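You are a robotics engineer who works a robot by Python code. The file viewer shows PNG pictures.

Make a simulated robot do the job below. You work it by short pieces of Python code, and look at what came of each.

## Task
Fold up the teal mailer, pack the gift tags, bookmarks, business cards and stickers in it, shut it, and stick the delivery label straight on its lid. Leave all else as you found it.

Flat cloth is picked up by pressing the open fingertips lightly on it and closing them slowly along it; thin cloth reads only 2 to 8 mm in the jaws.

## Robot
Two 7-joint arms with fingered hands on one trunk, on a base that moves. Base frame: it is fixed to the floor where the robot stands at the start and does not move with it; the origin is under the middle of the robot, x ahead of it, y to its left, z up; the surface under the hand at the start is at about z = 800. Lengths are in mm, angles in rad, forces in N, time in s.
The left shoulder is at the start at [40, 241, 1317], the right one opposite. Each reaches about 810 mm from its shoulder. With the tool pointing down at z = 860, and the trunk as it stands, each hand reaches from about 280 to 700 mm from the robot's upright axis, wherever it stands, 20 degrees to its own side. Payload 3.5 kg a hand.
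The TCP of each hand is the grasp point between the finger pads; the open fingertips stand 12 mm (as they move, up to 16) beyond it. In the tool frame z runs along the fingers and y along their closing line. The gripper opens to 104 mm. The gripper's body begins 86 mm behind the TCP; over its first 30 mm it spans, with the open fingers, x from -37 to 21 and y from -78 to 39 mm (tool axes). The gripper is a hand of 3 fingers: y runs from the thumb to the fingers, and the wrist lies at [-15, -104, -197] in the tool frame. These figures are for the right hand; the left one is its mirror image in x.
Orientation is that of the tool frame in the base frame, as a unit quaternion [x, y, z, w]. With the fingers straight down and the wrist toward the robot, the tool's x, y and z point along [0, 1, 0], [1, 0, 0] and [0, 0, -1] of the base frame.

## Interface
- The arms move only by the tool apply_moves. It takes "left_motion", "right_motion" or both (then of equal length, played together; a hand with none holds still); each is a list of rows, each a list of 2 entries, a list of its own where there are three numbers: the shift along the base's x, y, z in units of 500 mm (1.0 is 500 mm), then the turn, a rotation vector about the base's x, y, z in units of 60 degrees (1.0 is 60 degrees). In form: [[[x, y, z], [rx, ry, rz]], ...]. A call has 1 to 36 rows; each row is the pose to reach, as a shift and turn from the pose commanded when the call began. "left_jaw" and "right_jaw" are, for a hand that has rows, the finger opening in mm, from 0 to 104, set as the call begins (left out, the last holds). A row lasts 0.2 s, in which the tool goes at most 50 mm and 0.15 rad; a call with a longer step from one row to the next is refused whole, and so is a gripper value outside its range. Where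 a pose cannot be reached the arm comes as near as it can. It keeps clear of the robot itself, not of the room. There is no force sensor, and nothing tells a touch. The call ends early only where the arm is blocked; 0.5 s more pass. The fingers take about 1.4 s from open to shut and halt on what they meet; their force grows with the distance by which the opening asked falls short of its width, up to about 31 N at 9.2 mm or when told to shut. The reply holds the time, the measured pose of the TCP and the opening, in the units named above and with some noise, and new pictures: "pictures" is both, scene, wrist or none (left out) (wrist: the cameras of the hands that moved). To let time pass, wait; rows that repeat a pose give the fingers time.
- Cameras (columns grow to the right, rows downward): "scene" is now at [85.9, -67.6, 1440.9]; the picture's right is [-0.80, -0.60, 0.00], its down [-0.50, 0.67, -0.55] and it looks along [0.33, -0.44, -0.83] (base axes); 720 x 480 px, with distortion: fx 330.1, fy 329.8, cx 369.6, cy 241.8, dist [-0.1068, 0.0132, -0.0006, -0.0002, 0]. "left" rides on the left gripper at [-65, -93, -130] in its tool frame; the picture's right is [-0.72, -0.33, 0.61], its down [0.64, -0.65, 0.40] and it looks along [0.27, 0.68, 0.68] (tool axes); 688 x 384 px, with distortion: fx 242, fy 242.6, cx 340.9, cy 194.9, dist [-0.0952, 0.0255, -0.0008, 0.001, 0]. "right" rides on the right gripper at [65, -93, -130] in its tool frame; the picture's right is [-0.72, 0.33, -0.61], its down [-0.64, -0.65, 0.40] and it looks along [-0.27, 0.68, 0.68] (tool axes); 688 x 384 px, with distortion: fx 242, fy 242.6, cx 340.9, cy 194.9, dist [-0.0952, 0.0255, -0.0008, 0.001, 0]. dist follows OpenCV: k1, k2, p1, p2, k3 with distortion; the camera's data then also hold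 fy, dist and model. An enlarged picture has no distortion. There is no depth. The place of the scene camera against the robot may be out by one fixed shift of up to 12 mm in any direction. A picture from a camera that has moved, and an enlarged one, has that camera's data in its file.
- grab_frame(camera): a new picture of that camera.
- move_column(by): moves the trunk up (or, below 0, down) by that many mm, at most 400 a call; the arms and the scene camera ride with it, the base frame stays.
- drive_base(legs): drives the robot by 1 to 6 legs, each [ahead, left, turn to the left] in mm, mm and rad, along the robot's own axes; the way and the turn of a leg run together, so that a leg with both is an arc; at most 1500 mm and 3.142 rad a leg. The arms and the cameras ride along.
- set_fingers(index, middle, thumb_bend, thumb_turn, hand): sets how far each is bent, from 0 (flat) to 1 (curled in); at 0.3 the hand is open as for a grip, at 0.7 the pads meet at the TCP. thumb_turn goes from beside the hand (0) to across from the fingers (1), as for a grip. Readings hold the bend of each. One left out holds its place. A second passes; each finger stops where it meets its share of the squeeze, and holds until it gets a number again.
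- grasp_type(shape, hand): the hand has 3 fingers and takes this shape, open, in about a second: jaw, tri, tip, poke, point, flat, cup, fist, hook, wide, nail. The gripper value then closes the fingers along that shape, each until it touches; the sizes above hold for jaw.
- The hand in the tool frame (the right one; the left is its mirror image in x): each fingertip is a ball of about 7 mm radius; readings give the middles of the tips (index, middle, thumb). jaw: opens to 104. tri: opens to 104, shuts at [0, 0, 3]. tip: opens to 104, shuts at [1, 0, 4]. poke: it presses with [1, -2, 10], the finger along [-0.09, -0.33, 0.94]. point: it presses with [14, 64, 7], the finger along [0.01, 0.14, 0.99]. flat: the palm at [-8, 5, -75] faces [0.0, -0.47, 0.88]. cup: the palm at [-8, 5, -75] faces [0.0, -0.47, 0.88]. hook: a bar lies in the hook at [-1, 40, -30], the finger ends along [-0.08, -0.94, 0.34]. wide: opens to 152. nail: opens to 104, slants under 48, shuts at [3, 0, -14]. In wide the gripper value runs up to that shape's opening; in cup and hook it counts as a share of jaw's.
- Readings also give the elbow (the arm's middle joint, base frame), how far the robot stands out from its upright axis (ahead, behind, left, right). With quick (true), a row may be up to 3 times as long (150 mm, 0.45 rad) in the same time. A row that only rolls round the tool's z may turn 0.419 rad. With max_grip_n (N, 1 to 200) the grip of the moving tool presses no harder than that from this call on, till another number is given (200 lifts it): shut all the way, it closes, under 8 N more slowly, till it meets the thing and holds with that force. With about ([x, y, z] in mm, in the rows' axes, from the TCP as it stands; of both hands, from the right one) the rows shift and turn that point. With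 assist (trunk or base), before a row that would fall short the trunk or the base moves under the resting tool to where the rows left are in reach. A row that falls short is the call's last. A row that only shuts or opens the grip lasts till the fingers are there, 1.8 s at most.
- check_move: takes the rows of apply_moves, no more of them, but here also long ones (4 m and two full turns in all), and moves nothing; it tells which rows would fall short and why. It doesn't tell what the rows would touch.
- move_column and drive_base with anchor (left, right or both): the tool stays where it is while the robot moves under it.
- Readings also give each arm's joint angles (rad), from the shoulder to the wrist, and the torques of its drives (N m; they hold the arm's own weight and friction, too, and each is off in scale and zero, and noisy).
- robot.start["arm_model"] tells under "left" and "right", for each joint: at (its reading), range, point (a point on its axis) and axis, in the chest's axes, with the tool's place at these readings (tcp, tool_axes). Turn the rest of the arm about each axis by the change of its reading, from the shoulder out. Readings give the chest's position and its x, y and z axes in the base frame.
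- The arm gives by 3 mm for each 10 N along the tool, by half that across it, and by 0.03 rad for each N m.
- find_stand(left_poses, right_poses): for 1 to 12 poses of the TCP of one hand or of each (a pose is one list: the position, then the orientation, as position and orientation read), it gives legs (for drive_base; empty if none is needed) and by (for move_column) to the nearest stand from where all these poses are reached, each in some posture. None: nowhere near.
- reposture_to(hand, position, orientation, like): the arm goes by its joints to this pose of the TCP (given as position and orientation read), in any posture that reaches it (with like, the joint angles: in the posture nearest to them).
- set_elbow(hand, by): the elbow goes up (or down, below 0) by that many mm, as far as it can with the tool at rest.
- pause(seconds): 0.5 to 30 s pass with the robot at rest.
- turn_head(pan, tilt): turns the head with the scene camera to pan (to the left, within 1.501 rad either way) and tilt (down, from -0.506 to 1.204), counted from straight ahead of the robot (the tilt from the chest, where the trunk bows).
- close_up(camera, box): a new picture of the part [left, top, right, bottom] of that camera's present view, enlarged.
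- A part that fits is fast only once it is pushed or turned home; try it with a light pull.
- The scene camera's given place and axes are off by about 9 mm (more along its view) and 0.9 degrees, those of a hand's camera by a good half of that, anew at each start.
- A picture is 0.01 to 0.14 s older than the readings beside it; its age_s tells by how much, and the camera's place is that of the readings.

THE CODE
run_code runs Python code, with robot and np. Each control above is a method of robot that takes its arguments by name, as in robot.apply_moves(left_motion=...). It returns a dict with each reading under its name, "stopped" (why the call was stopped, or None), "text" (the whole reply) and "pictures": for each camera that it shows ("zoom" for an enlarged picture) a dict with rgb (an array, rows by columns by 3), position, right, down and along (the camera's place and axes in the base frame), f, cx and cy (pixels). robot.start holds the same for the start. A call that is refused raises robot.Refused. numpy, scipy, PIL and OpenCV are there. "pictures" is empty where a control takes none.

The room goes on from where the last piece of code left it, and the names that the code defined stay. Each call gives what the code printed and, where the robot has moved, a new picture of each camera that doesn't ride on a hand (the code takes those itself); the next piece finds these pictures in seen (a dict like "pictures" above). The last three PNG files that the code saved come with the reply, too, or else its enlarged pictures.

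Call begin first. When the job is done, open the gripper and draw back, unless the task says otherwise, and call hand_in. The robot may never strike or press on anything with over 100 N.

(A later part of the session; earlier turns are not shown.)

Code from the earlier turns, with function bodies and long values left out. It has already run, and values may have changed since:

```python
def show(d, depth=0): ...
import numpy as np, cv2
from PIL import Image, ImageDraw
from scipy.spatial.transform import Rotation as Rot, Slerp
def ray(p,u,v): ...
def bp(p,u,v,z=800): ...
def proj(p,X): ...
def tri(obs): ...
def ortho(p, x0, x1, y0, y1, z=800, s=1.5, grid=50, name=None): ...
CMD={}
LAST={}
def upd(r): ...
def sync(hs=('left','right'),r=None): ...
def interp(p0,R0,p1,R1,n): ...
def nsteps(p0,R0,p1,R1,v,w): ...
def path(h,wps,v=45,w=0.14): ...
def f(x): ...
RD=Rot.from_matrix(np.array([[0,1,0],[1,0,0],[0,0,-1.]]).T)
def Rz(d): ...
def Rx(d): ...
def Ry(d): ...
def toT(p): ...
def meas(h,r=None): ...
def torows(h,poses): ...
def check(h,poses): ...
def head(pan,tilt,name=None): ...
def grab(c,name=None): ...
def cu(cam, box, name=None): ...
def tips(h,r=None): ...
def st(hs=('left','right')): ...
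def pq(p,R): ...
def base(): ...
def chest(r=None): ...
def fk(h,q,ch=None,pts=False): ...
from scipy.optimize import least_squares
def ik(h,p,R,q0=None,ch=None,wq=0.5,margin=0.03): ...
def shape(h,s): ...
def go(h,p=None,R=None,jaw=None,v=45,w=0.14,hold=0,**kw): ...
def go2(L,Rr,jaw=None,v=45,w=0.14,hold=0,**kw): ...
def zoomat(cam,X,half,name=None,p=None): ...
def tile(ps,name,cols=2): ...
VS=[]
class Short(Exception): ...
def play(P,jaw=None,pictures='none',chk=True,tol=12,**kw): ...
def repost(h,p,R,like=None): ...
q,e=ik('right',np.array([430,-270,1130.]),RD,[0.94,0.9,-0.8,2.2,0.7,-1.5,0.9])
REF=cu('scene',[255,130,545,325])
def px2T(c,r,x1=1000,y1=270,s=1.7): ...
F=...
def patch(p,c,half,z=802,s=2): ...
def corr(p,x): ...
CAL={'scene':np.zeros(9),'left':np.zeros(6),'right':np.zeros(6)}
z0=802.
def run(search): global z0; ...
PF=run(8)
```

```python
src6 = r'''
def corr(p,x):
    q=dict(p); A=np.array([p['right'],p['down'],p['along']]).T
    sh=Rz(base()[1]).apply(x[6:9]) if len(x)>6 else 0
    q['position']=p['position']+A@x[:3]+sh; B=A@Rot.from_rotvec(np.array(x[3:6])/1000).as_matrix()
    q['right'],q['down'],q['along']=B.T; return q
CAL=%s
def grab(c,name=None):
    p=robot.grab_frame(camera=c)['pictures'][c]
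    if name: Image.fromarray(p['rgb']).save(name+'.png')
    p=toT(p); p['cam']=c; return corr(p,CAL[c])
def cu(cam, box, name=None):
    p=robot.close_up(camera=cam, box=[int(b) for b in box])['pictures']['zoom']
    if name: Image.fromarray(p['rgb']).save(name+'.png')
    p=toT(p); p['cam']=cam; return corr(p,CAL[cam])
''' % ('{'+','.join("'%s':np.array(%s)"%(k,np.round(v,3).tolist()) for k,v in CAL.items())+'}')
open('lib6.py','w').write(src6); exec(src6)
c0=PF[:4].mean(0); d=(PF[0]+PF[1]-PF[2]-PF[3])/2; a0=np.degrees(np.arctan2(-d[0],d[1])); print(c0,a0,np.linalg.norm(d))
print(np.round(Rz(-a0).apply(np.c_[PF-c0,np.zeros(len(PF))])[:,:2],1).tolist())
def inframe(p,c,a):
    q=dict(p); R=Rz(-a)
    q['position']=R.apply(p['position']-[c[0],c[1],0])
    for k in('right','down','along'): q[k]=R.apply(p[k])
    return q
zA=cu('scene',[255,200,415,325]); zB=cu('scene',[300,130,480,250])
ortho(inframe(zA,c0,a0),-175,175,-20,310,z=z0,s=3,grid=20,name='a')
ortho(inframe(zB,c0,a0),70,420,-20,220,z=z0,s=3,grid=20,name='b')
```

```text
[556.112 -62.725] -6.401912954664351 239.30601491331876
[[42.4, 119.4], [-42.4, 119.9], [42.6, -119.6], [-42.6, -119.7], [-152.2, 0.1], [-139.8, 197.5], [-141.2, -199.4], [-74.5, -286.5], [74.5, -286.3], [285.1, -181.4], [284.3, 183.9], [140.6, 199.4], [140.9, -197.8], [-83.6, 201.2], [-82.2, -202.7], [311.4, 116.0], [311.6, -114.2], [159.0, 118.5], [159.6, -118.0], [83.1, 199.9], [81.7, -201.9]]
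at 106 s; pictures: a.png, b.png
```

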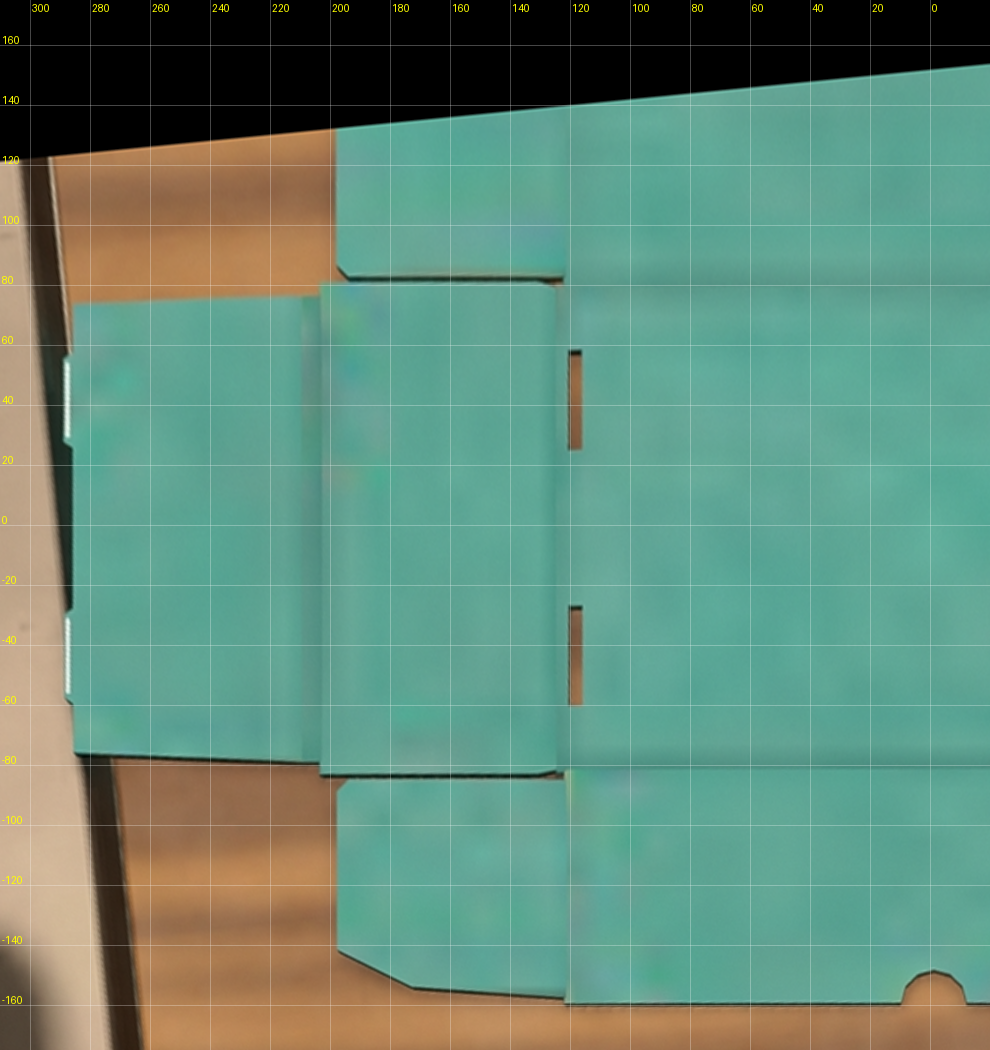

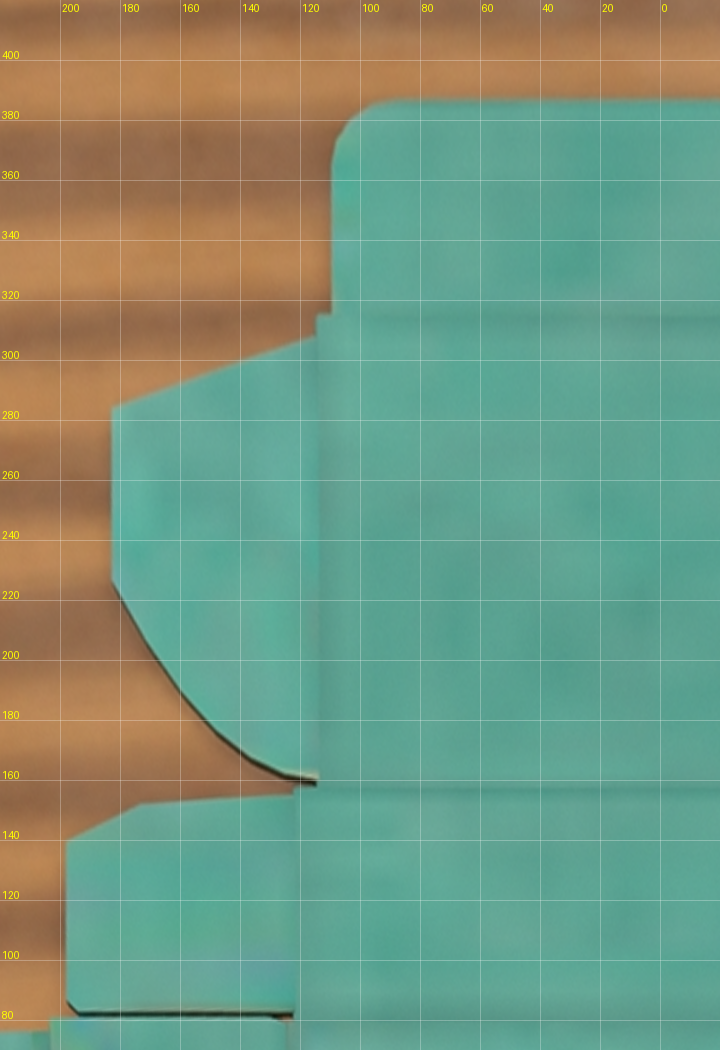

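```python
src7 = r'''
MB={'c':np.array([556.1,-62.7]),'a':-6.4,'z':800.5}
def M(x,y,z=0):
    return np.r_[MB['c'],MB['z']]+Rz(MB['a']).apply([x,y,z])
def Mi(X): return Rz(-MB['a']).apply(np.array(X,float)-np.r_[MB['c'],MB['z']])
def RM(yaw=0,pitch=0,roll=0):
    # pitch>0: fingers swing forward (hand leans back); roll about the forward axis
    return Rz(MB['a']+yaw)*Ry(-pitch)*Rx(roll)*RD
def stm(hs=('left','right')):
    for h in hs:
        p,R=meas(h); e=(R*CMD[h][1].inv()).as_rotvec(degrees=True)
        print(h,'M',Mi(p).round(1),'err',Rz(-MB['a']).apply(p-CMD[h][0]).round(1),e.round(1),'w',LAST[h+'_grip_width'],'tips',Mi(tips(h)).round(1).tolist(),'q',np.round(LAST[h+'_joint angles'],2).tolist())
'''
open('lib7.py','w').write(src7); exec(src7)
shape('left','jaw')
go('left',M(-10,70,120),RM(-60),jaw=50); stm(['left'])
go('left',M(-10,70,24),v=25,hold=1); stm(['left'])
for z in np.arange(20,5,-1.5):
    r=go('left',M(-10,70,z)); print(z,Mi(meas('left')[0]).round(1),Mi(tips('left'))[:,2].round(1),r['left_joint torques'],r['left_bend'])
    if Mi(meas('left')[0])[2]-z>2.2: break
```

```text
left M [ -9.9  67.5 119.5] err [ 0.1 -2.5 -0.5] [0.3 0.4 0.1] w 50.0 tips [[1.1, 37.0, 115.4], [15.7, 45.8, 116.0], [-25.9, 96.3, 116.4]] q [1.08, 0.16, -1.23, 0.91, 1.37, -0.87, -0.61]
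Traceback (most recent call last):
  File "code24", line 17, in <module>
    go('left',M(-10,70,24),v=25,hold=1); stm(['left'])
    ~~^^^^^^^^^^^^^^^^^^^^^^^^^^^^^^^^^
Short: not moved: left hand would fall short: row 4, 5 (row 4: the arm is stretched; short by 9.0 mm and 0.0 rad; the last pose is in reach with the trunk moved by -100.0 mm; with assist the robot looks for a place from which the rows are in reach) |
at 112 s; pictures: scene
```

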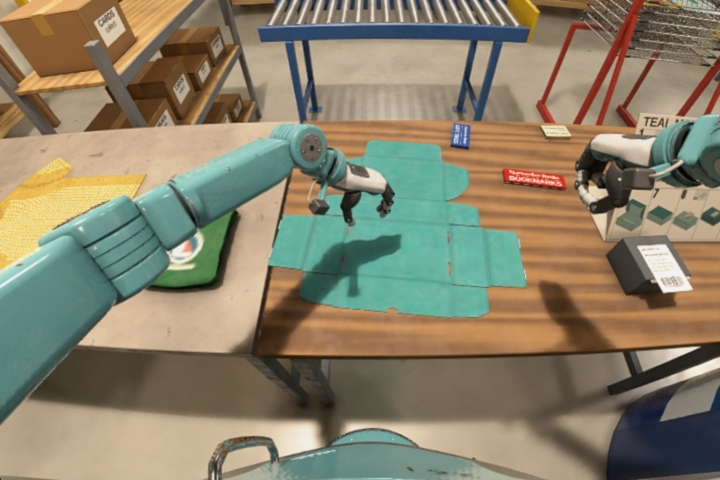

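```python
go('left',[480,130,1080],RM(-40))
r=upd(robot.drive_base(legs=[[30,-30,0]])); sync(); print(r['stopped'],base())
r=upd(robot.move_column(by=-130)); sync(); print(r['text'])
print(chest()[0],chest()[1].as_euler('zyx',degrees=True))
head(0,0.95)
```

```text
None (array([ 27.2, -30.7]), np.float64(-0.2))
clock: 119.8
left_position: [508.1, -100.7, 950.7]
left_orientation: [0.983, 0.186, -0.001, -0.001]
left_grip_width: 50.0
left_shape: jaw
left_bend: [0.51, 0.51, 0.5, 1.0]
left_fingertips: [[-5.8, 31.9, 3.9], [11.3, 31.6, 3.2], [0.6, -33.0, 3.4]]
left_joint angles: [1.038, 0.75, -0.878, 2.044, 1.063, -1.316, 0.239]
left_joint torques: [11.19, 3.1, 4.42, 1.56, -0.35, 0.63, 0.23]
left_elbow: [425.3, 259.0, 1057.7]
right_position: [297.3, -479.7, 972.6]
right_orientation: [0.831, 0.557, 0.001, 0.0]
right_grip_width: 0.0
right_shape: nail
right_bend: [0.77, 1.0, 0.52, 1.0]
right_fingertips: [[4.1, 3.4, -13.2], [-8.2, -2.2, -58.3], [2.4, -6.3, -14.4]]
right_joint angles: [0.724, 1.297, -0.572, 2.402, 0.906, -1.384, 0.97]
right_joint torques: [4.5, 4.63, 4.58, 1.02, -0.64, 0.39, 0.03]
right_elbow: [-47.1, -582.2, 1119.1]
trunk travel left (down, up): [-286.0, 468.0]
robot x, y, heading: [13.6, -38.9, -0.393]
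stands out: [539.0, 240.0, 504.0, 599.0]
chest position: [63.4, -58.3, 1190.6]
chest axes: [[0.9169, -0.3742, -0.1388], [0.3779, 0.9259, 0.0], [0.1285, -0.0524, 0.9903]]
head pan, tilt: [0.002, 0.948]
[  80.804  -29.818 1190.6  ] [ 0.145  7.978 -0.021]
at 121 s; pictures: scene
```

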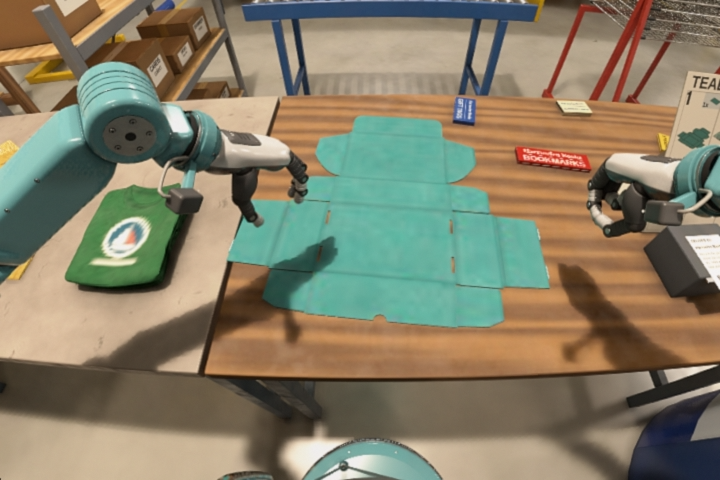

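```python
src8 = r'''
ANG=dict(f=0,b=0,efl=0,efr=0,ebl=0,ebr=0,sl=0,sr=0,il=0,ir=0,lid=0,dl=0,dr=0,t=0)
def hinge(p,ax,deg):
    R=Rot.from_rotvec(np.array(ax,float)*np.radians(deg)); p=np.array(p,float)
    return lambda X: R.apply(np.array(X,float)-p)+p
def panels(A=None):
    A={**ANG,**(A or {})}; zc=-0.8; T={}
    T['base']=lambda X: np.array(X,float)
    T['f']=hinge([-81,0,zc],[0,1,0],A['f']); T['b']=hinge([81,0,zc],[0,-1,0],A['b'])
    def ch(a,b): return lambda X: a(b(X))
    T['lid']=ch(T['b'],hinge([158,0,zc],[0,-1,0],A['lid']))
    T['t']=ch(T['lid'],hinge([314.5,0,zc],[0,-1,0],A['t']))
    for s,n in((1,'l'),(-1,'r')):
        T['ef'+n]=ch(T['f'],hinge([0,122*s,zc],[s,0,0],A['ef'+n]))
        T['eb'+n]=ch(T['b'],hinge([0,122*s,zc],[s,0,0],A['eb'+n]))
        T['s'+n]=hinge([0,125*s,zc],[s,0,0],A['s'+n])
        T['p'+n]=ch(T['s'+n],hinge([0,203.5*s,zc],[s,0,0],A.get('p'+n,A['i'+n]/2)))
        T['i'+n]=ch(T['p'+n],hinge([0,209.5*s,zc],[s,0,0],A['i'+n]-A.get('p'+n,A['i'+n]/2)))
        T['d'+n]=ch(T['lid'],hinge([0,114.5*s,zc],[s,0,0],A['d'+n]))
    return T
OUT={'base':[(-81,125),(81,125),(81,-125),(-81,-125)],
 'f':[(-81,122),(-159,122),(-159,11),(-149,0),(-159,-11),(-159,-122),(-81,-122)],
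 'b':[(81,122),(158,122),(158,-122),(81,-122)],
 'lid':[(158,114.5),(315,114.5),(315,-114.5),(158,-114.5)],
 't':[(315,110),(366,110),(381,104),(387,89),(387,-89),(381,-104),(366,-110),(315,-110)]}
for s,n in((1,'l'),(-1,'r')):
    m=lambda L:[(x,y*s) for x,y in L]
    OUT['ef'+n]=m([(-84,122),(-84,194),(-88,198),(-141,198),(-153,173),(-157,122)])
    OUT['eb'+n]=m([(83,122),(83,194),(87,198),(140,198),(152,173),(155.5,122)])
    OUT['s'+n]=m([(-82,125),(-82,203.5),(82,203.5),(82,125)])
    OUT['i'+n]=m([(-78,209.5),(-75,286),(75,286),(78,209.5)])
    OUT['d'+n]=m([(160,114.5),(162,127),(168,138),(177,149),(190,160),(206,172),(226,183),(284.5,183),(308,114.5)])
SLOT=[[(sx*26,sy*117),(sx*59,sy*117),(sx*59,sy*121.5),(sx*26,sy*121.5)] for sx in(1,-1) for sy in(1,-1)]
def PM(name,x,y,z=0,A=None):
    return panels(A)[name]([x,y,z])
def MT(X): 
    return np.r_[MB['c'],MB['z']]+Rz(MB['a']).apply(np.array(X,float))
def overlay(p,name=None,A=None,sc=1,only=None,hands=True):
    I=Image.fromarray(p['rgb']); I=I.resize((int(I.width*sc),int(I.height*sc)),Image.BICUBIC); D=ImageDraw.Draw(I,'RGBA'); T=panels(A)
    for k,L in list(OUT.items())+[('base',s) for s in SLOT]:
        if only and k not in only: continue
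        X=np.array([(x,y,0) for x,y in L+L[:1]],float)
        X=np.concatenate([np.linspace(X[i],X[i+1],6) for i in range(len(X)-1)]); W=MT(T[k](X))
        if ((W-p['position'])@p['along']).min()<15: continue
        D.line([tuple(u) for u in (proj(p,W)+.5)*sc-.5],fill=(255,0,255,170),width=1)
    if hands:
        for h in('left','right'):
            for X in tips(h):
                d=(X-p['position'])@p['along']
                if d>20:
                    u,v=(proj(p,X)[0]+.5)*sc-.5; r=7*p['f']/d*sc; D.ellipse([u-r,v-r,u+r,v+r],outline=(255,255,0,170))
    if name: I.save(name+'.png')
    return I
def look(X=(0,0,20),half=140,name='a',ov=True,sc=1.6,cam='scene',only=None):
    p=zoomat(cam,M(*X),half)
    if ov: overlay(p,name,sc=sc,only=only)
    elif name: Image.fromarray(p['rgb']).resize((int(p['rgb'].shape[1]*sc),int(p['rgb'].shape[0]*sc)),Image.BICUBIC).save(name+'.png')
    p['sc']=sc; return p
def fitbox(obs,free=(),pose=True,show=True):
    # obs: (picture,u,v,panel,x,y); u,v in the saved (scaled) picture
    def setx(x):
        if pose: MB['c']=np.array(x[:2]); MB['a']=float(x[2])
        for k,v in zip(free,x[3:]): ANG[k]=float(v)
    x0=np.r_[MB['c'],MB['a'],[ANG[k] for k in free]]
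    def f(x):
        setx(x); T=panels(); R=[]
        for p,u,v,k,a,b in obs:
            sc=p.get('sc',1); W=MT(T[k]([a,b,0])); d=(W-p['position'])@p['along']
            R+=list((proj(p,W)[0]-((np.array([u,v])+.5)/sc-.5))*d/p['f'])
        return np.r_[R,(x-x0)*0.003]
    s=least_squares(f,x0); setx(s.x)
    if show: print('box',MB['c'].round(1),round(MB['a'],2),{k:round(ANG[k],1) for k in free},'res mm',np.round(np.hypot(*s.fun[:2*len(obs)].reshape(-1,2).T),1))
'''
open('lib8.py','w').write(src8); exec(src8)
go('left',M(-10,70,120),RM(-60),jaw=50)
go('left',M(-10,70,24),v=25,hold=1); stm(['left'])
for z in np.arange(20,3,-1.5):
    r=go('left',M(-10,70,z)); print(z,Mi(meas('left')[0]).round(1),Mi(tips('left'))[:,2].round(1),r['left_joint torques'],r['left_bend'])
    if Mi(meas('left')[0])[2]-z>2.5: break
p=look((60,0,0),190)
```

```text
left M [-8.4 68.4 21.4] err [ 1.6 -1.6 -2.6] [0.4 0.3 0. ] w 50.4 tips [[2.5, 37.9, 17.3], [17.1, 46.7, 17.9], [-24.4, 97.3, 18.3]] q [1.0, 0.39, -1.04, 1.46, 1.1, -1.06, -0.34]
20.0 [-8.4 69.1 19.3] [15.2 15.9 16.1] [13.55, -0.18, 4.1, 3.02, 0.17, 0.57, 0.2] [0.51, 0.51, 0.5, 1.0]
18.5 [-9.1 68.3 16.9] [12.8 13.5 13.7] [13.43, -0.5, 4.34, 2.84, 0.08, 0.59, 0.24] [0.51, 0.51, 0.5, 1.0]
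17.0 [-8.5 69.7 16.1] [12.  12.6 13. ] [13.18, -0.06, 3.99, 2.76, 0.07, 0.51, 0.24] [0.51, 0.51, 0.5, 1.0]
15.5 [-6.9 69.6 14.4] [10.4 11.1 11.1] [11.07, 1.54, 3.23, 2.66, -0.03, 0.16, 0.23] [0.51, 0.51, 0.5, 1.0]
14.0 [-9.  69.1 14.4] [ 9.9 11.3 10.9] [10.16, 1.37, 2.18, 2.04, -0.06, -0.17, 0.23] [0.51, 0.51, 0.5, 1.0]
12.5 [-8.9 69.  13.9] [ 9.7  9.7 10.4] [10.72, 1.83, 2.25, 0.86, -0.36, -0.25, 0.2] [0.51, 0.51, 0.5, 1.0]
11.0 [-8.7 68.9 14.4] [10.1 11.  10.1] [9.24, 1.66, 0.2, -0.3, -0.65, -0.25, 0.18] [0.51, 0.51, 0.53, 1.0]
at 132 s; pictures: scene, a.png
```

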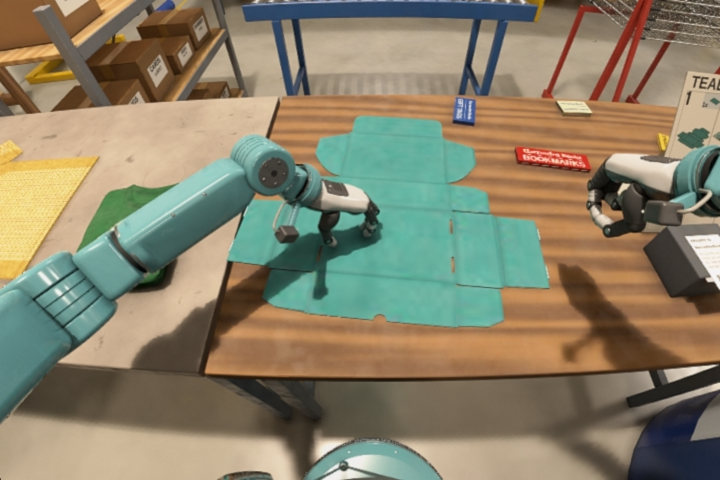

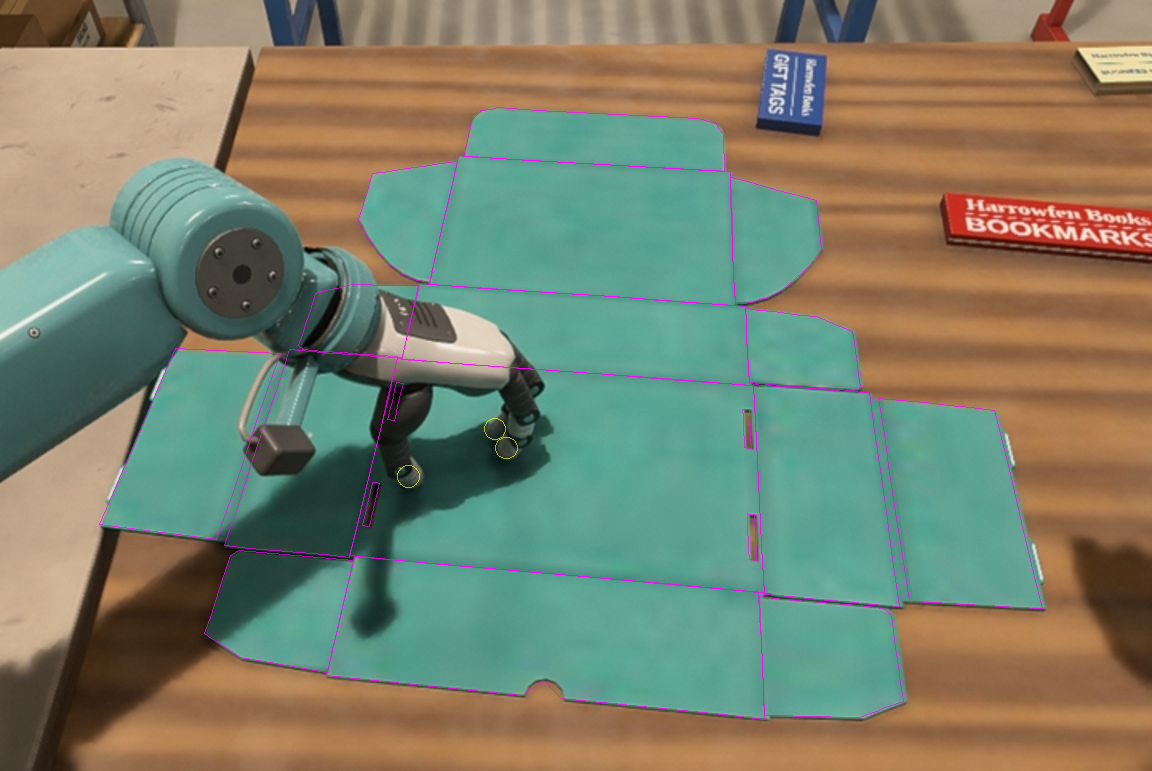

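```python
MB['z']=802.0; CAL['scene'][8]+=1.5
src9 = r'''
FI={'i':0,'m':1,'t':2}
def tl(h,f): return np.array(LAST[h+'_fingertips'][FI[f]],float)
def at(h,f,Xm,R,loc=None):
    loc=tl(h,f) if loc is None else np.array(loc,float)
    return M(*Xm)-R.apply(loc),R
def fingers(h,**k):
    r=upd(robot.set_fingers(hand=h,**k)); print(h,r[h+'_bend'],r[h+'_fingertips']); return r
'''
open('lib9.py','w').write(src9); exec(src9)
go('right',[450,-220,960],RM(0,0),jaw=48,hold=4)
print(LAST['right_fingertips'],LAST['right_bend'])
fingers('right',index=0.25,middle=0.25)
R=RM(0,15)
go('right',*at('right','t',(-180,-55,60),R)); stm(['right'])
go('right',*at('right','t',(-175,-55,16),R),v=20,hold=1); stm(['right'])
ps=[zoomat('left',M(-165,-55,15),70),zoomat('right',M(-165,-55,5),80),grab('left'),grab('right')]
tile(ps,'a')
```

```text
[[1.2, 30.6, -13.9], [-8.1, -4.6, -48.2], [1.6, -32.4, -13.6]] [0.6, 0.93, 0.38, 1.0]
right [0.53, 0.72, 0.38, 1.0] [[5.9, 32.9, -1.1], [-10.1, 18.8, -13.8], [1.6, -32.4, -13.6]]
right M [-143.1  -58.1   53.5] err [ 2.1 -1.5 -1.7] [-0.2  0.   0.2] w 76.0 tips [[-87.0, -52.1, 65.2], [-88.2, -69.3, 67.1], [-177.9, -56.6, 58.3]] q [0.72, 0.45, -1.44, 2.32, -0.29, -1.92, 1.44]
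right M [-139.9  -56.6    9.9] err [ 0.3 -0.  -1.3] [-0.1  0.1  0.2] w 84.1 tips [[-75.6, -50.0, 27.0], [-73.4, -66.9, 25.1], [-174.7, -55.2, 14.7]] q [0.68, 0.47, -1.48, 2.2, -0.33, -1.78, 1.51]
at 141 s; pictures: scene, a.png
```

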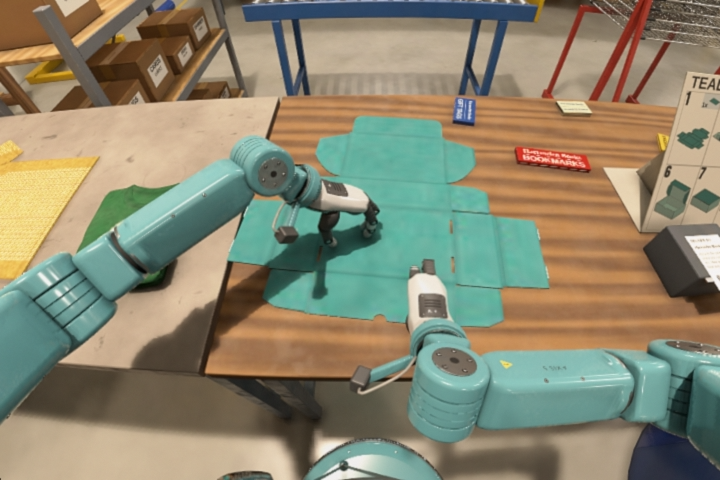

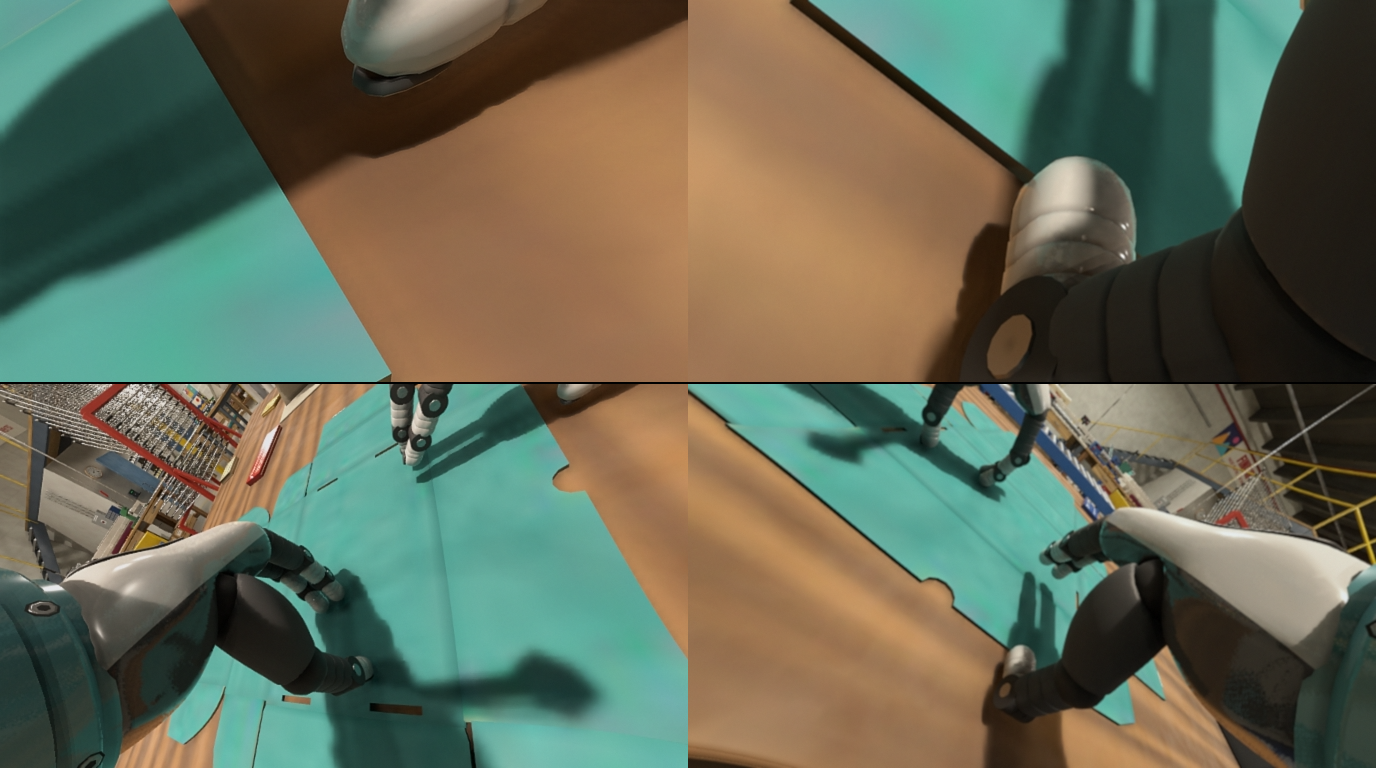

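```python
loc=tl('right','t')
for z in np.arange(12,0,-1.5):
    r=go('right',*at('right','t',(-174,-55,z),R,loc)); tp=Mi(tips('right'))[2]; e=(meas('right')[0]-CMD['right'][0])[2]
    print(z,tp.round(1),round(e,1),r['right_joint torques'],r['right_bend'])
    if tp[2]-z>1.5: break
ps=[zoomat('left',M(-165,-55,15),70),zoomat('right',M(-165,-55,5),80)]
tile(ps,'a')
```

```text
12.0 [-173.6  -53.    10.3] -1.7 [4.73, -0.15, 2.65, 4.22, -1.04, 0.13, 0.06] [0.25, 0.25, 0.38, 1.0]
10.5 [-174.   -54.1    9.2] -1.3 [4.7, 0.04, 2.75, 4.09, -1.05, 0.19, 0.07] [0.25, 0.25, 0.38, 1.0]
9.0 [-174.2  -53.3    7.9] -1.1 [4.81, 0.36, 2.9, 4.29, -1.01, 0.15, 0.04] [0.25, 0.25, 0.38, 1.0]
7.5 [-173.9  -53.7    4.3] -3.2 [4.87, 0.17, 3.08, 4.35, -0.89, 0.09, 0.04] [0.25, 0.25, 0.38, 1.0]
6.0 [-173.6  -53.7    3.9] -2.1 [5.02, -0.35, 2.96, 3.64, -0.74, 0.0, 0.01] [0.25, 0.25, 0.38, 1.0]
4.5 [-174.7  -53.8    4.4] -0.2 [4.44, 0.42, 2.69, 3.48, -0.51, -0.01, 0.03] [0.25, 0.25, 0.38, 1.0]
3.0 [-174.5  -56.     6.6] 0.9 [3.57, 1.09, 1.96, 2.48, 0.03, -0.09, -0.03] [0.25, 0.25, 0.39, 1.0]
at 145 s; pictures: scene, a.png
```

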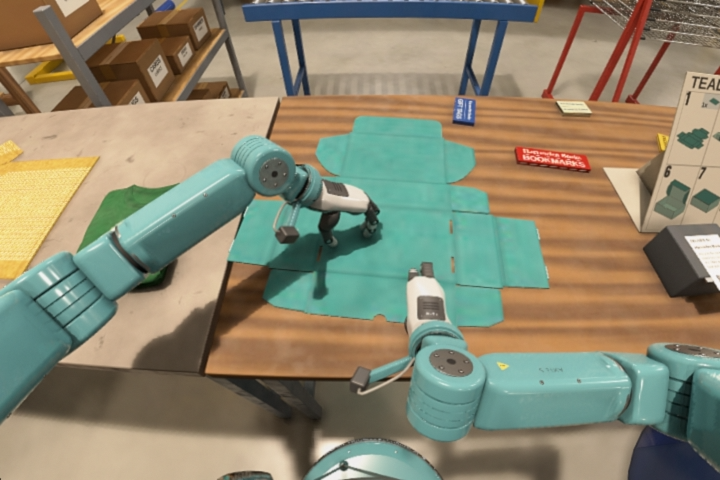

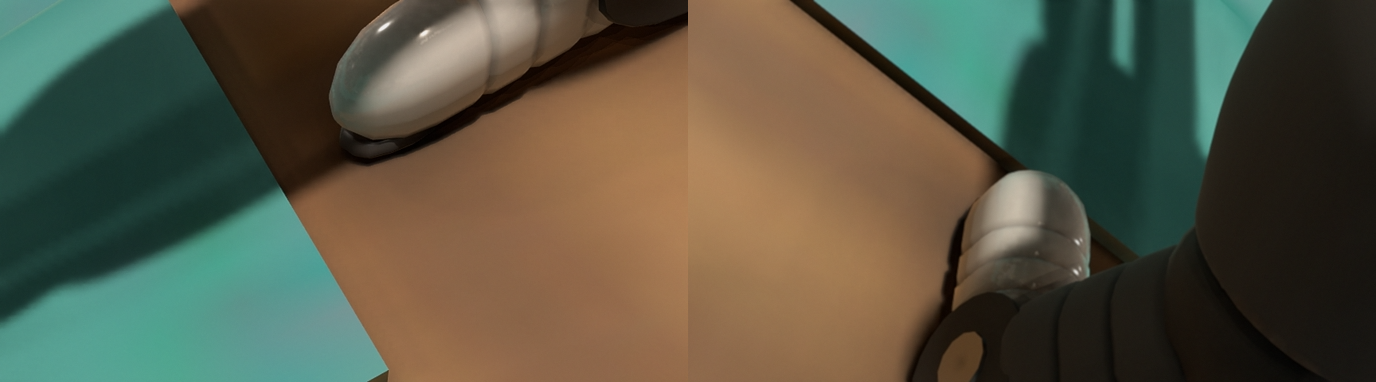

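```python
ps=[]
for x in (-168,-164,-161,-158):
    r=go('right',*at('right','t',(x,-55,5),R,loc),v=3); tp=Mi(tips('right'))[2]
    print(x,tp.round(1),Rz(6.4).apply(meas('right')[0]-CMD['right'][0]).round(1),r['right_joint torques'],r['right_bend'])
    ps.append(zoomat('left',M(-165,-55,15),70))
tile(ps,'a')
```

```text
-168 [-167.6  -53.7    5.6] [ 0.   2.  -0.2] [5.1, 0.86, 2.83, 2.88, -0.67, 0.11, 0.01] [0.25, 0.25, 0.38, 1.0]
-164 [-166.1  -55.2    5.3] [-2.5  0.5 -0.5] [5.61, 0.64, 3.67, 2.23, -1.11, 0.09, 0.03] [0.25, 0.25, 0.38, 1.0]
-161 [-164.1  -54.2    5.4] [-2.8  2.1  0.1] [5.65, 1.29, 3.62, 1.97, -1.12, 0.09, 0.02] [0.25, 0.25, 0.38, 1.0]
-158 [-160.5  -55.8    4.9] [-2.3  0.2 -0.5] [5.54, 0.42, 3.89, 2.14, -1.47, 0.27, 0.09] [0.25, 0.25, 0.38, 1.0]
at 148 s; pictures: scene, a.png
```

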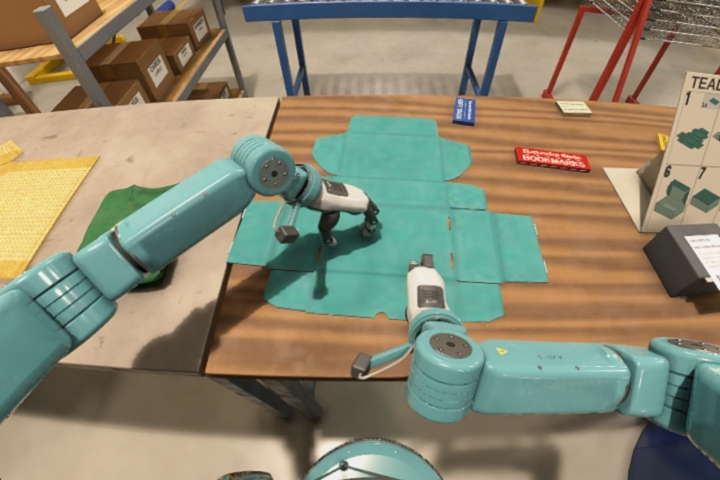

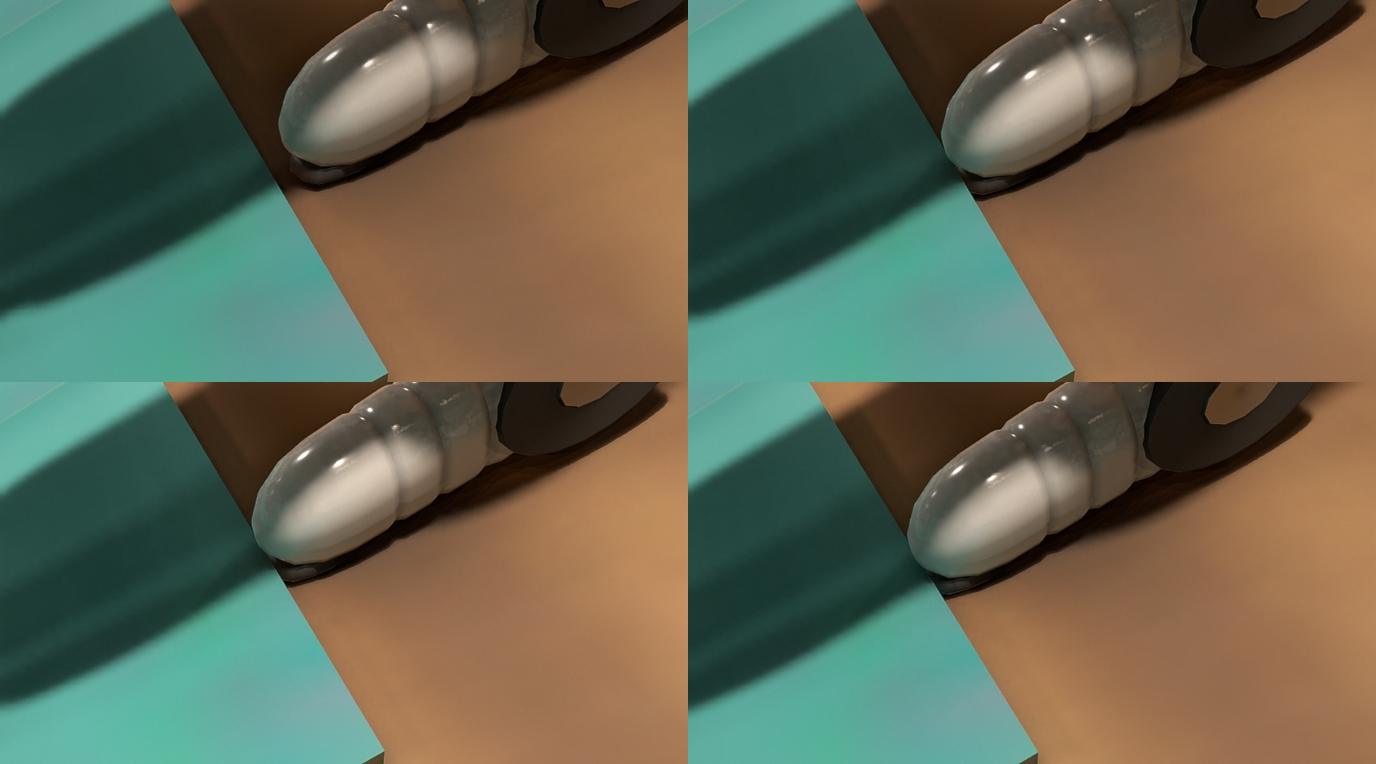

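```python
ps=[]
for x,z in ((-157.5,9),(-156.5,14),(-155,20)):
    r=go('right',*at('right','t',(x,-55,z),R,loc),v=3); tp=Mi(tips('right'))[2]
    print(x,tp.round(1),Rz(6.4).apply(meas('right')[0]-CMD['right'][0]).round(1),r['right_joint torques'],r['right_bend'])
    ps.append(zoomat('left',M(-165,-55,15),70))
ps.append(grab('right'))
tile(ps,'a')
```

```text
-157.5 [-158.8  -55.1    7.1] [-1.   1.  -2.2] [5.9, 0.16, 4.0, 4.14, -1.78, 0.28, 0.12] [0.25, 0.25, 0.38, 1.0]
-156.5 [-158.3  -55.8   10.4] [-1.5  0.3 -3.8] [6.78, -0.2, 4.53, 4.26, -1.66, 0.25, 0.04] [0.25, 0.25, 0.38, 1.0]
-155 [-153.3  -54.9   17.9] [ 1.5  0.4 -2.3] [5.65, -0.35, 3.43, 4.51, -0.85, 0.05, 0.01] [0.25, 0.25, 0.38, 1.0]
at 150 s; pictures: scene, a.png
```

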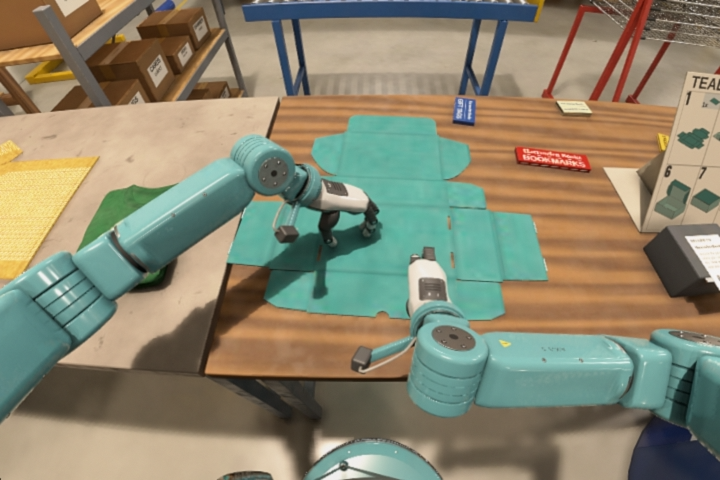

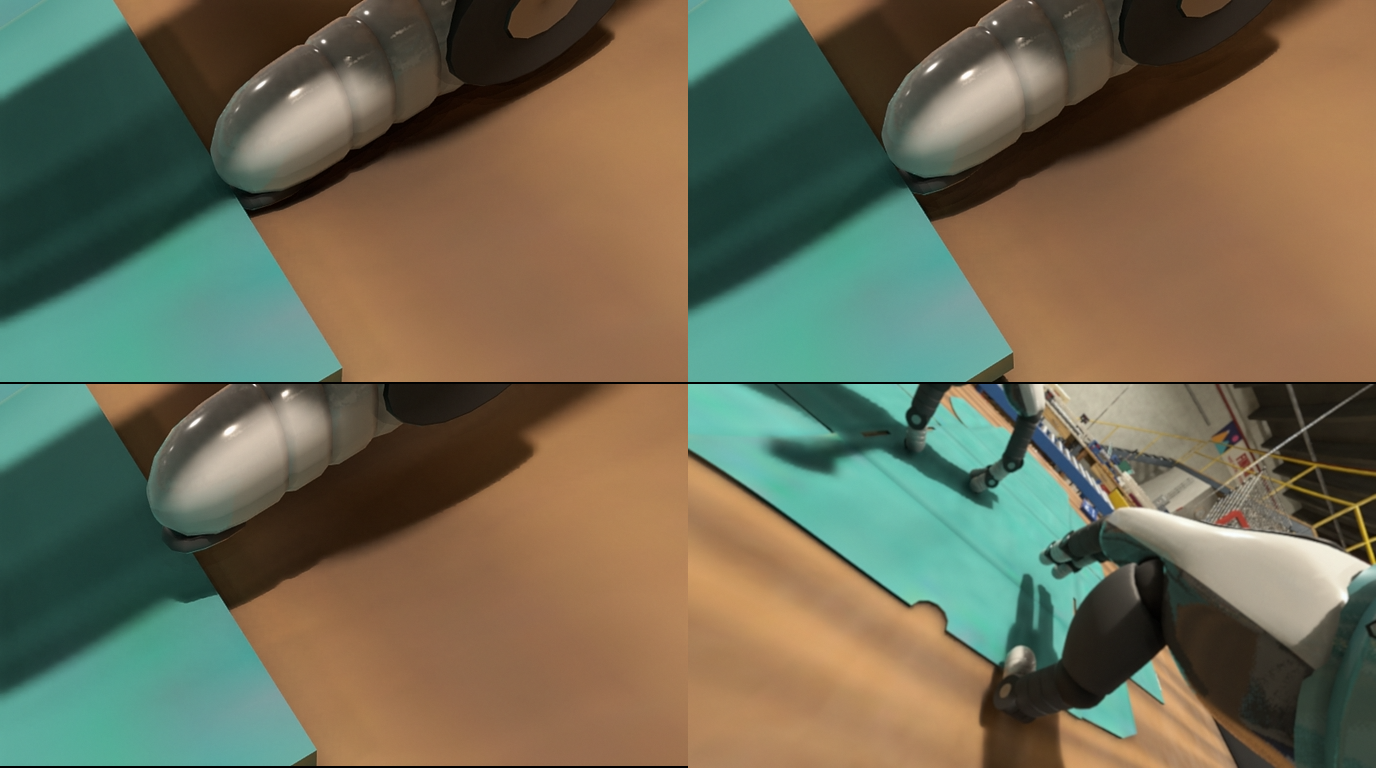

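```python
src10 = r'''
from scipy.ndimage import map_coordinates
FREE_EDGES={'f':(1,6),'t':(0,7),'efl':(2,5),'efr':(2,5),'ebl':(2,5),'ebr':(2,5),'sl':(0,0),'sr':(0,0),'il':(0,3),'ir':(0,3),'dl':(2,8),'dr':(2,8)}
def edgefit(ps,keys,free=(),pose=True,search=(14,6,3),show=True,thr=12,edges=None):
    # fits the outline of the named panels where card meets wood
    S=[]
    for k in keys:
        L=np.array(OUT[k],float); a,b=(edges or {}).get(k,FREE_EDGES.get(k,(0,len(L)-1))); cen=L.mean(0)
        for i in range(a,b):
            d=L[(i+1)%len(L)]-L[i]; ln=np.linalg.norm(d)
            if ln<14: continue
            n=np.array([d[1],-d[0]])/ln; n=n if n@(L[i]-cen)>0 else -n
            for t in np.arange(5,ln-4,7): S.append((k,L[i]+d*t/ln,d/ln,n))
    def setx(x):
        if pose: MB['c']=np.array(x[:2]); MB['a']=float(x[2])
        for k,v in zip(free,x[3:]): ANG[k]=float(v)
    P3=lambda a: np.c_[a,np.zeros(len(a))]
    K=np.array([s[0] for s in S]); X=P3(np.array([s[1] for s in S])); Dv=P3(np.array([s[2] for s in S])); Nv=P3(np.array([s[3] for s in S]))
    def W(Y):
        T=panels(); O=np.zeros_like(Y)
        for k in keys:
            if (K==k).any(): O[K==k]=T[k](Y[K==k])
        return MT(O)
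    for sr in search:
        x0=np.r_[MB['c'],MB['a'],[ANG[k] for k in free]]; obs=[]
        for p in ps:
            im=p['rgb'].astype(float); g=cv2.GaussianBlur(im[...,1]-im[...,0],(0,0),0.8)
            w=W(X); u=proj(p,w); tv=proj(p,W(X+Dv))-u; nv=proj(p,W(X+Nv))-u
            nn=np.c_[tv[:,1],-tv[:,0]]; nn/=np.linalg.norm(nn,axis=1)[:,None]; nn*=np.sign((nn*nv).sum(1))[:,None]
            dep=(w-p['position'])@p['along']; scl=p['f']/np.maximum(dep,1); idx=[]; tg=[]
            for i in range(len(X)):
                if dep[i]<30 or not(8<u[i,0]<g.shape[1]-8 and 8<u[i,1]<g.shape[0]-8): continue
                t=np.arange(-sr*scl[i]-3,sr*scl[i]+3,0.25); q=u[i]+t[:,None]*nn[i]
                v=map_coordinates(g,[q[:,1],q[:,0]],order=1,mode='nearest'); gr=v[:-8]-v[8:]; j=gr.argmax()
                if gr[j]<thr or v[max(0,j-8)]<10 or v[min(len(v)-1,j+24)]>5: continue
                idx.append(i); tg.append(q[j+4])
            if idx: obs.append((p,np.array(idx),np.array(tg),nn[idx],scl[idx]))
        def f(x):
            setx(x); w=W(X)
            return np.r_[np.concatenate([((proj(p,w[i])-tg)*nn).sum(1)/sc for p,i,tg,nn,sc in obs]),(x-x0)*0.01]
        s=least_squares(f,x0,loss='cauchy',f_scale=max(0.7,sr/5)); setx(s.x)
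    r=s.fun[:-len(x0)]
    if show: print('box',MB['c'].round(1),round(MB['a'],2),{k:round(ANG[k],1) for k in free},'n',len(r),'of',len(X)*len(ps),'med',np.median(abs(r)).round(2))
'''
open('lib10.py','w').write(src10); exec(src10)
go('right',meas('right')[0]+[-10,0,70])
go('right',[450,-230,900],RM(30))
shape('right','jaw'); go('right',jaw=50,hold=3)
p=zoomat('scene',M(60,0,0),190)
edgefit([p],['f','t','efl','efr','ebr','il','ir','dl','dr'])
overlay(p,'a',sc=1.6)
# table edge
s=grab('scene')
print([bp(s,u,v,800).round(0) for u,v in [(206,372),(350,378),(520,377),(700,368),(281,97),(600,101)]])
```

```text
box [561.6 -62.4] -4.25 {} n 220 of 270 med 0.39
[array([314., 217., 800.]), array([310.,  -1., 800.]), array([ 305., -252.,  800.]), array([ 296., -562.,  800.]), array([1055.,  216.,  800.]), array([1051., -710.,  800.])]
at 156 s; pictures: scene, a.png
```

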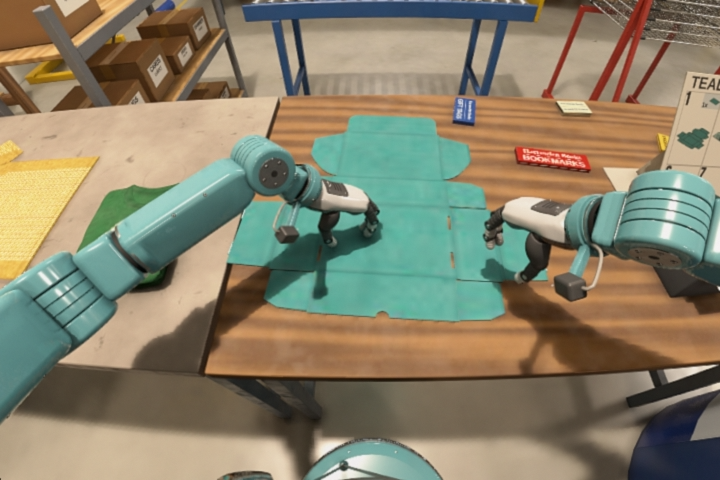

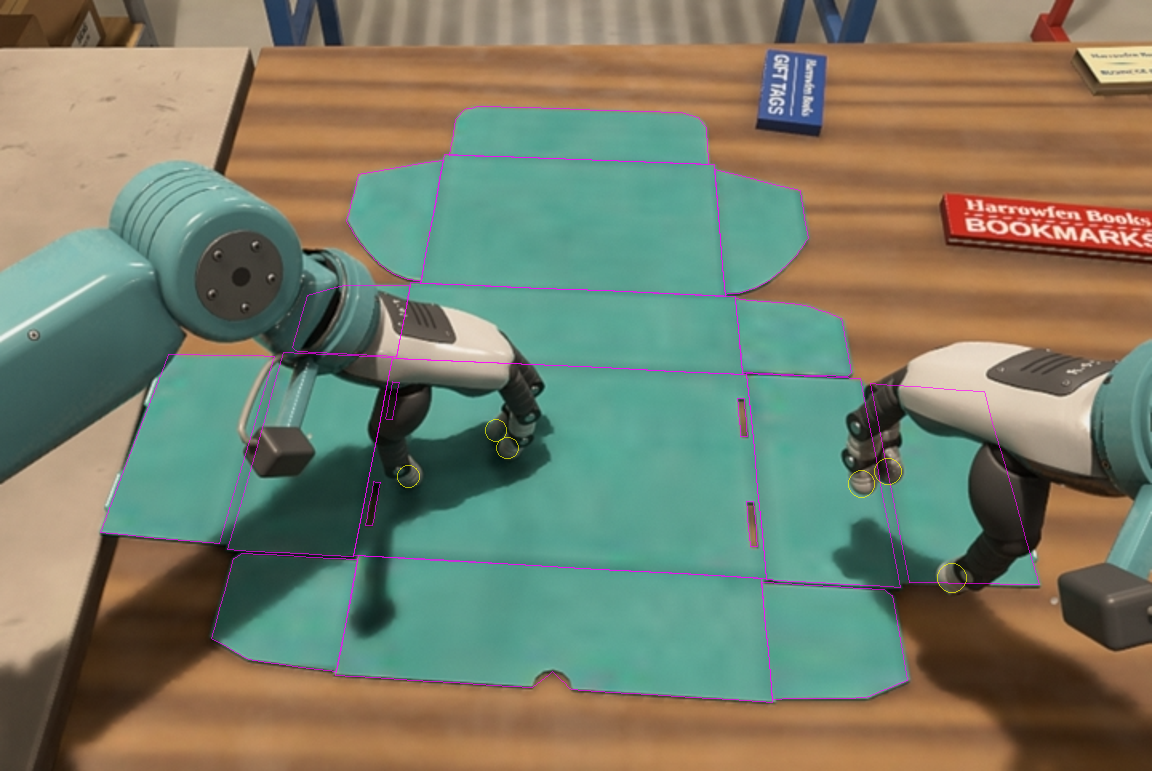

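```python
src11 = r'''
def drag(hs,c,a,v=15):
    c0=MB['c'].copy(); a0=MB['a']; c=np.array(c,float)
    n=max(2,int(np.ceil(max(np.linalg.norm(c-c0)/v,abs(a-a0)/3))))
    P={h:[] for h in hs}
    for i in range(1,n+1):
        t=i/n; R=Rz((a-a0)*t); cc=np.r_[c0+(c-c0)*t,0]
        for h in hs: P[h].append((cc+R.apply(CMD[h][0]-np.r_[c0,0]),R*CMD[h][1]))
    r=play(P); MB['c']=c; MB['a']=float(a); return r
'''
open('lib11.py','w').write(src11); exec(src11)
go('right',M(-10,-75,50),RM(55)); go('right',M(-10,-75,18),v=16); go('right',M(-10,-75,11),v=4)
go('left',CMD['left'][0]+[0,0,1.5]); stm()
drag(['left','right'],[430,-75],0); stm()
p=zoomat('scene',M(60,0,0),230)
edgefit([p],['f','t','efl','efr','ebr','il','ir','dl','dr'])
overlay(p,'a',sc=1.6)
```

```text
left M [-10.4  69.3  12.9] err [ 2.4 -0.3  1.9] [-0.3 -0.2  0.1] w 51.7 tips [[-0.5, 37.5, 9.7], [13.7, 46.7, 8.8], [-25.9, 101.3, 9.2]] q [0.98, 0.39, -1.04, 1.44, 1.1, -1.03, -0.37]
right M [ -8.7 -74.3  13.7] err [1.3 0.7 2.7] [ 0.2 -0.  -0.2] w 48.0 tips [[3.3, -45.8, 9.9], [18.4, -54.6, 9.8], [-27.9, -101.4, 10.5]] q [1.05, 0.67, -1.24, 1.67, 1.02, -0.87, 0.07]
left M [-10.   68.5  12.1] err [ 2.8 -1.1  1.1] [-0.4 -0.3 -0. ] w 52.8 tips [[-0.2, 36.7, 9.0], [15.2, 44.9, 7.6], [-29.4, 96.4, 7.2]] q [0.74, 0.54, -1.09, 2.03, 0.72, -1.14, 0.12]
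right M [ -5.4 -73.1  12.2] err [4.6 1.9 1.2] [-0.  -0.2 -0.3] w 49.6 tips [[8.3, -43.6, 7.9], [21.7, -53.0, 8.4], [-23.0, -99.6, 8.7]] q [0.88, 0.91, -1.27, 2.14, 0.78, -0.89, 0.29]
box [419.4 -64.3] -5.0 {} n 25 of 270 med 0.83
at 162 s; pictures: scene, a.png
```

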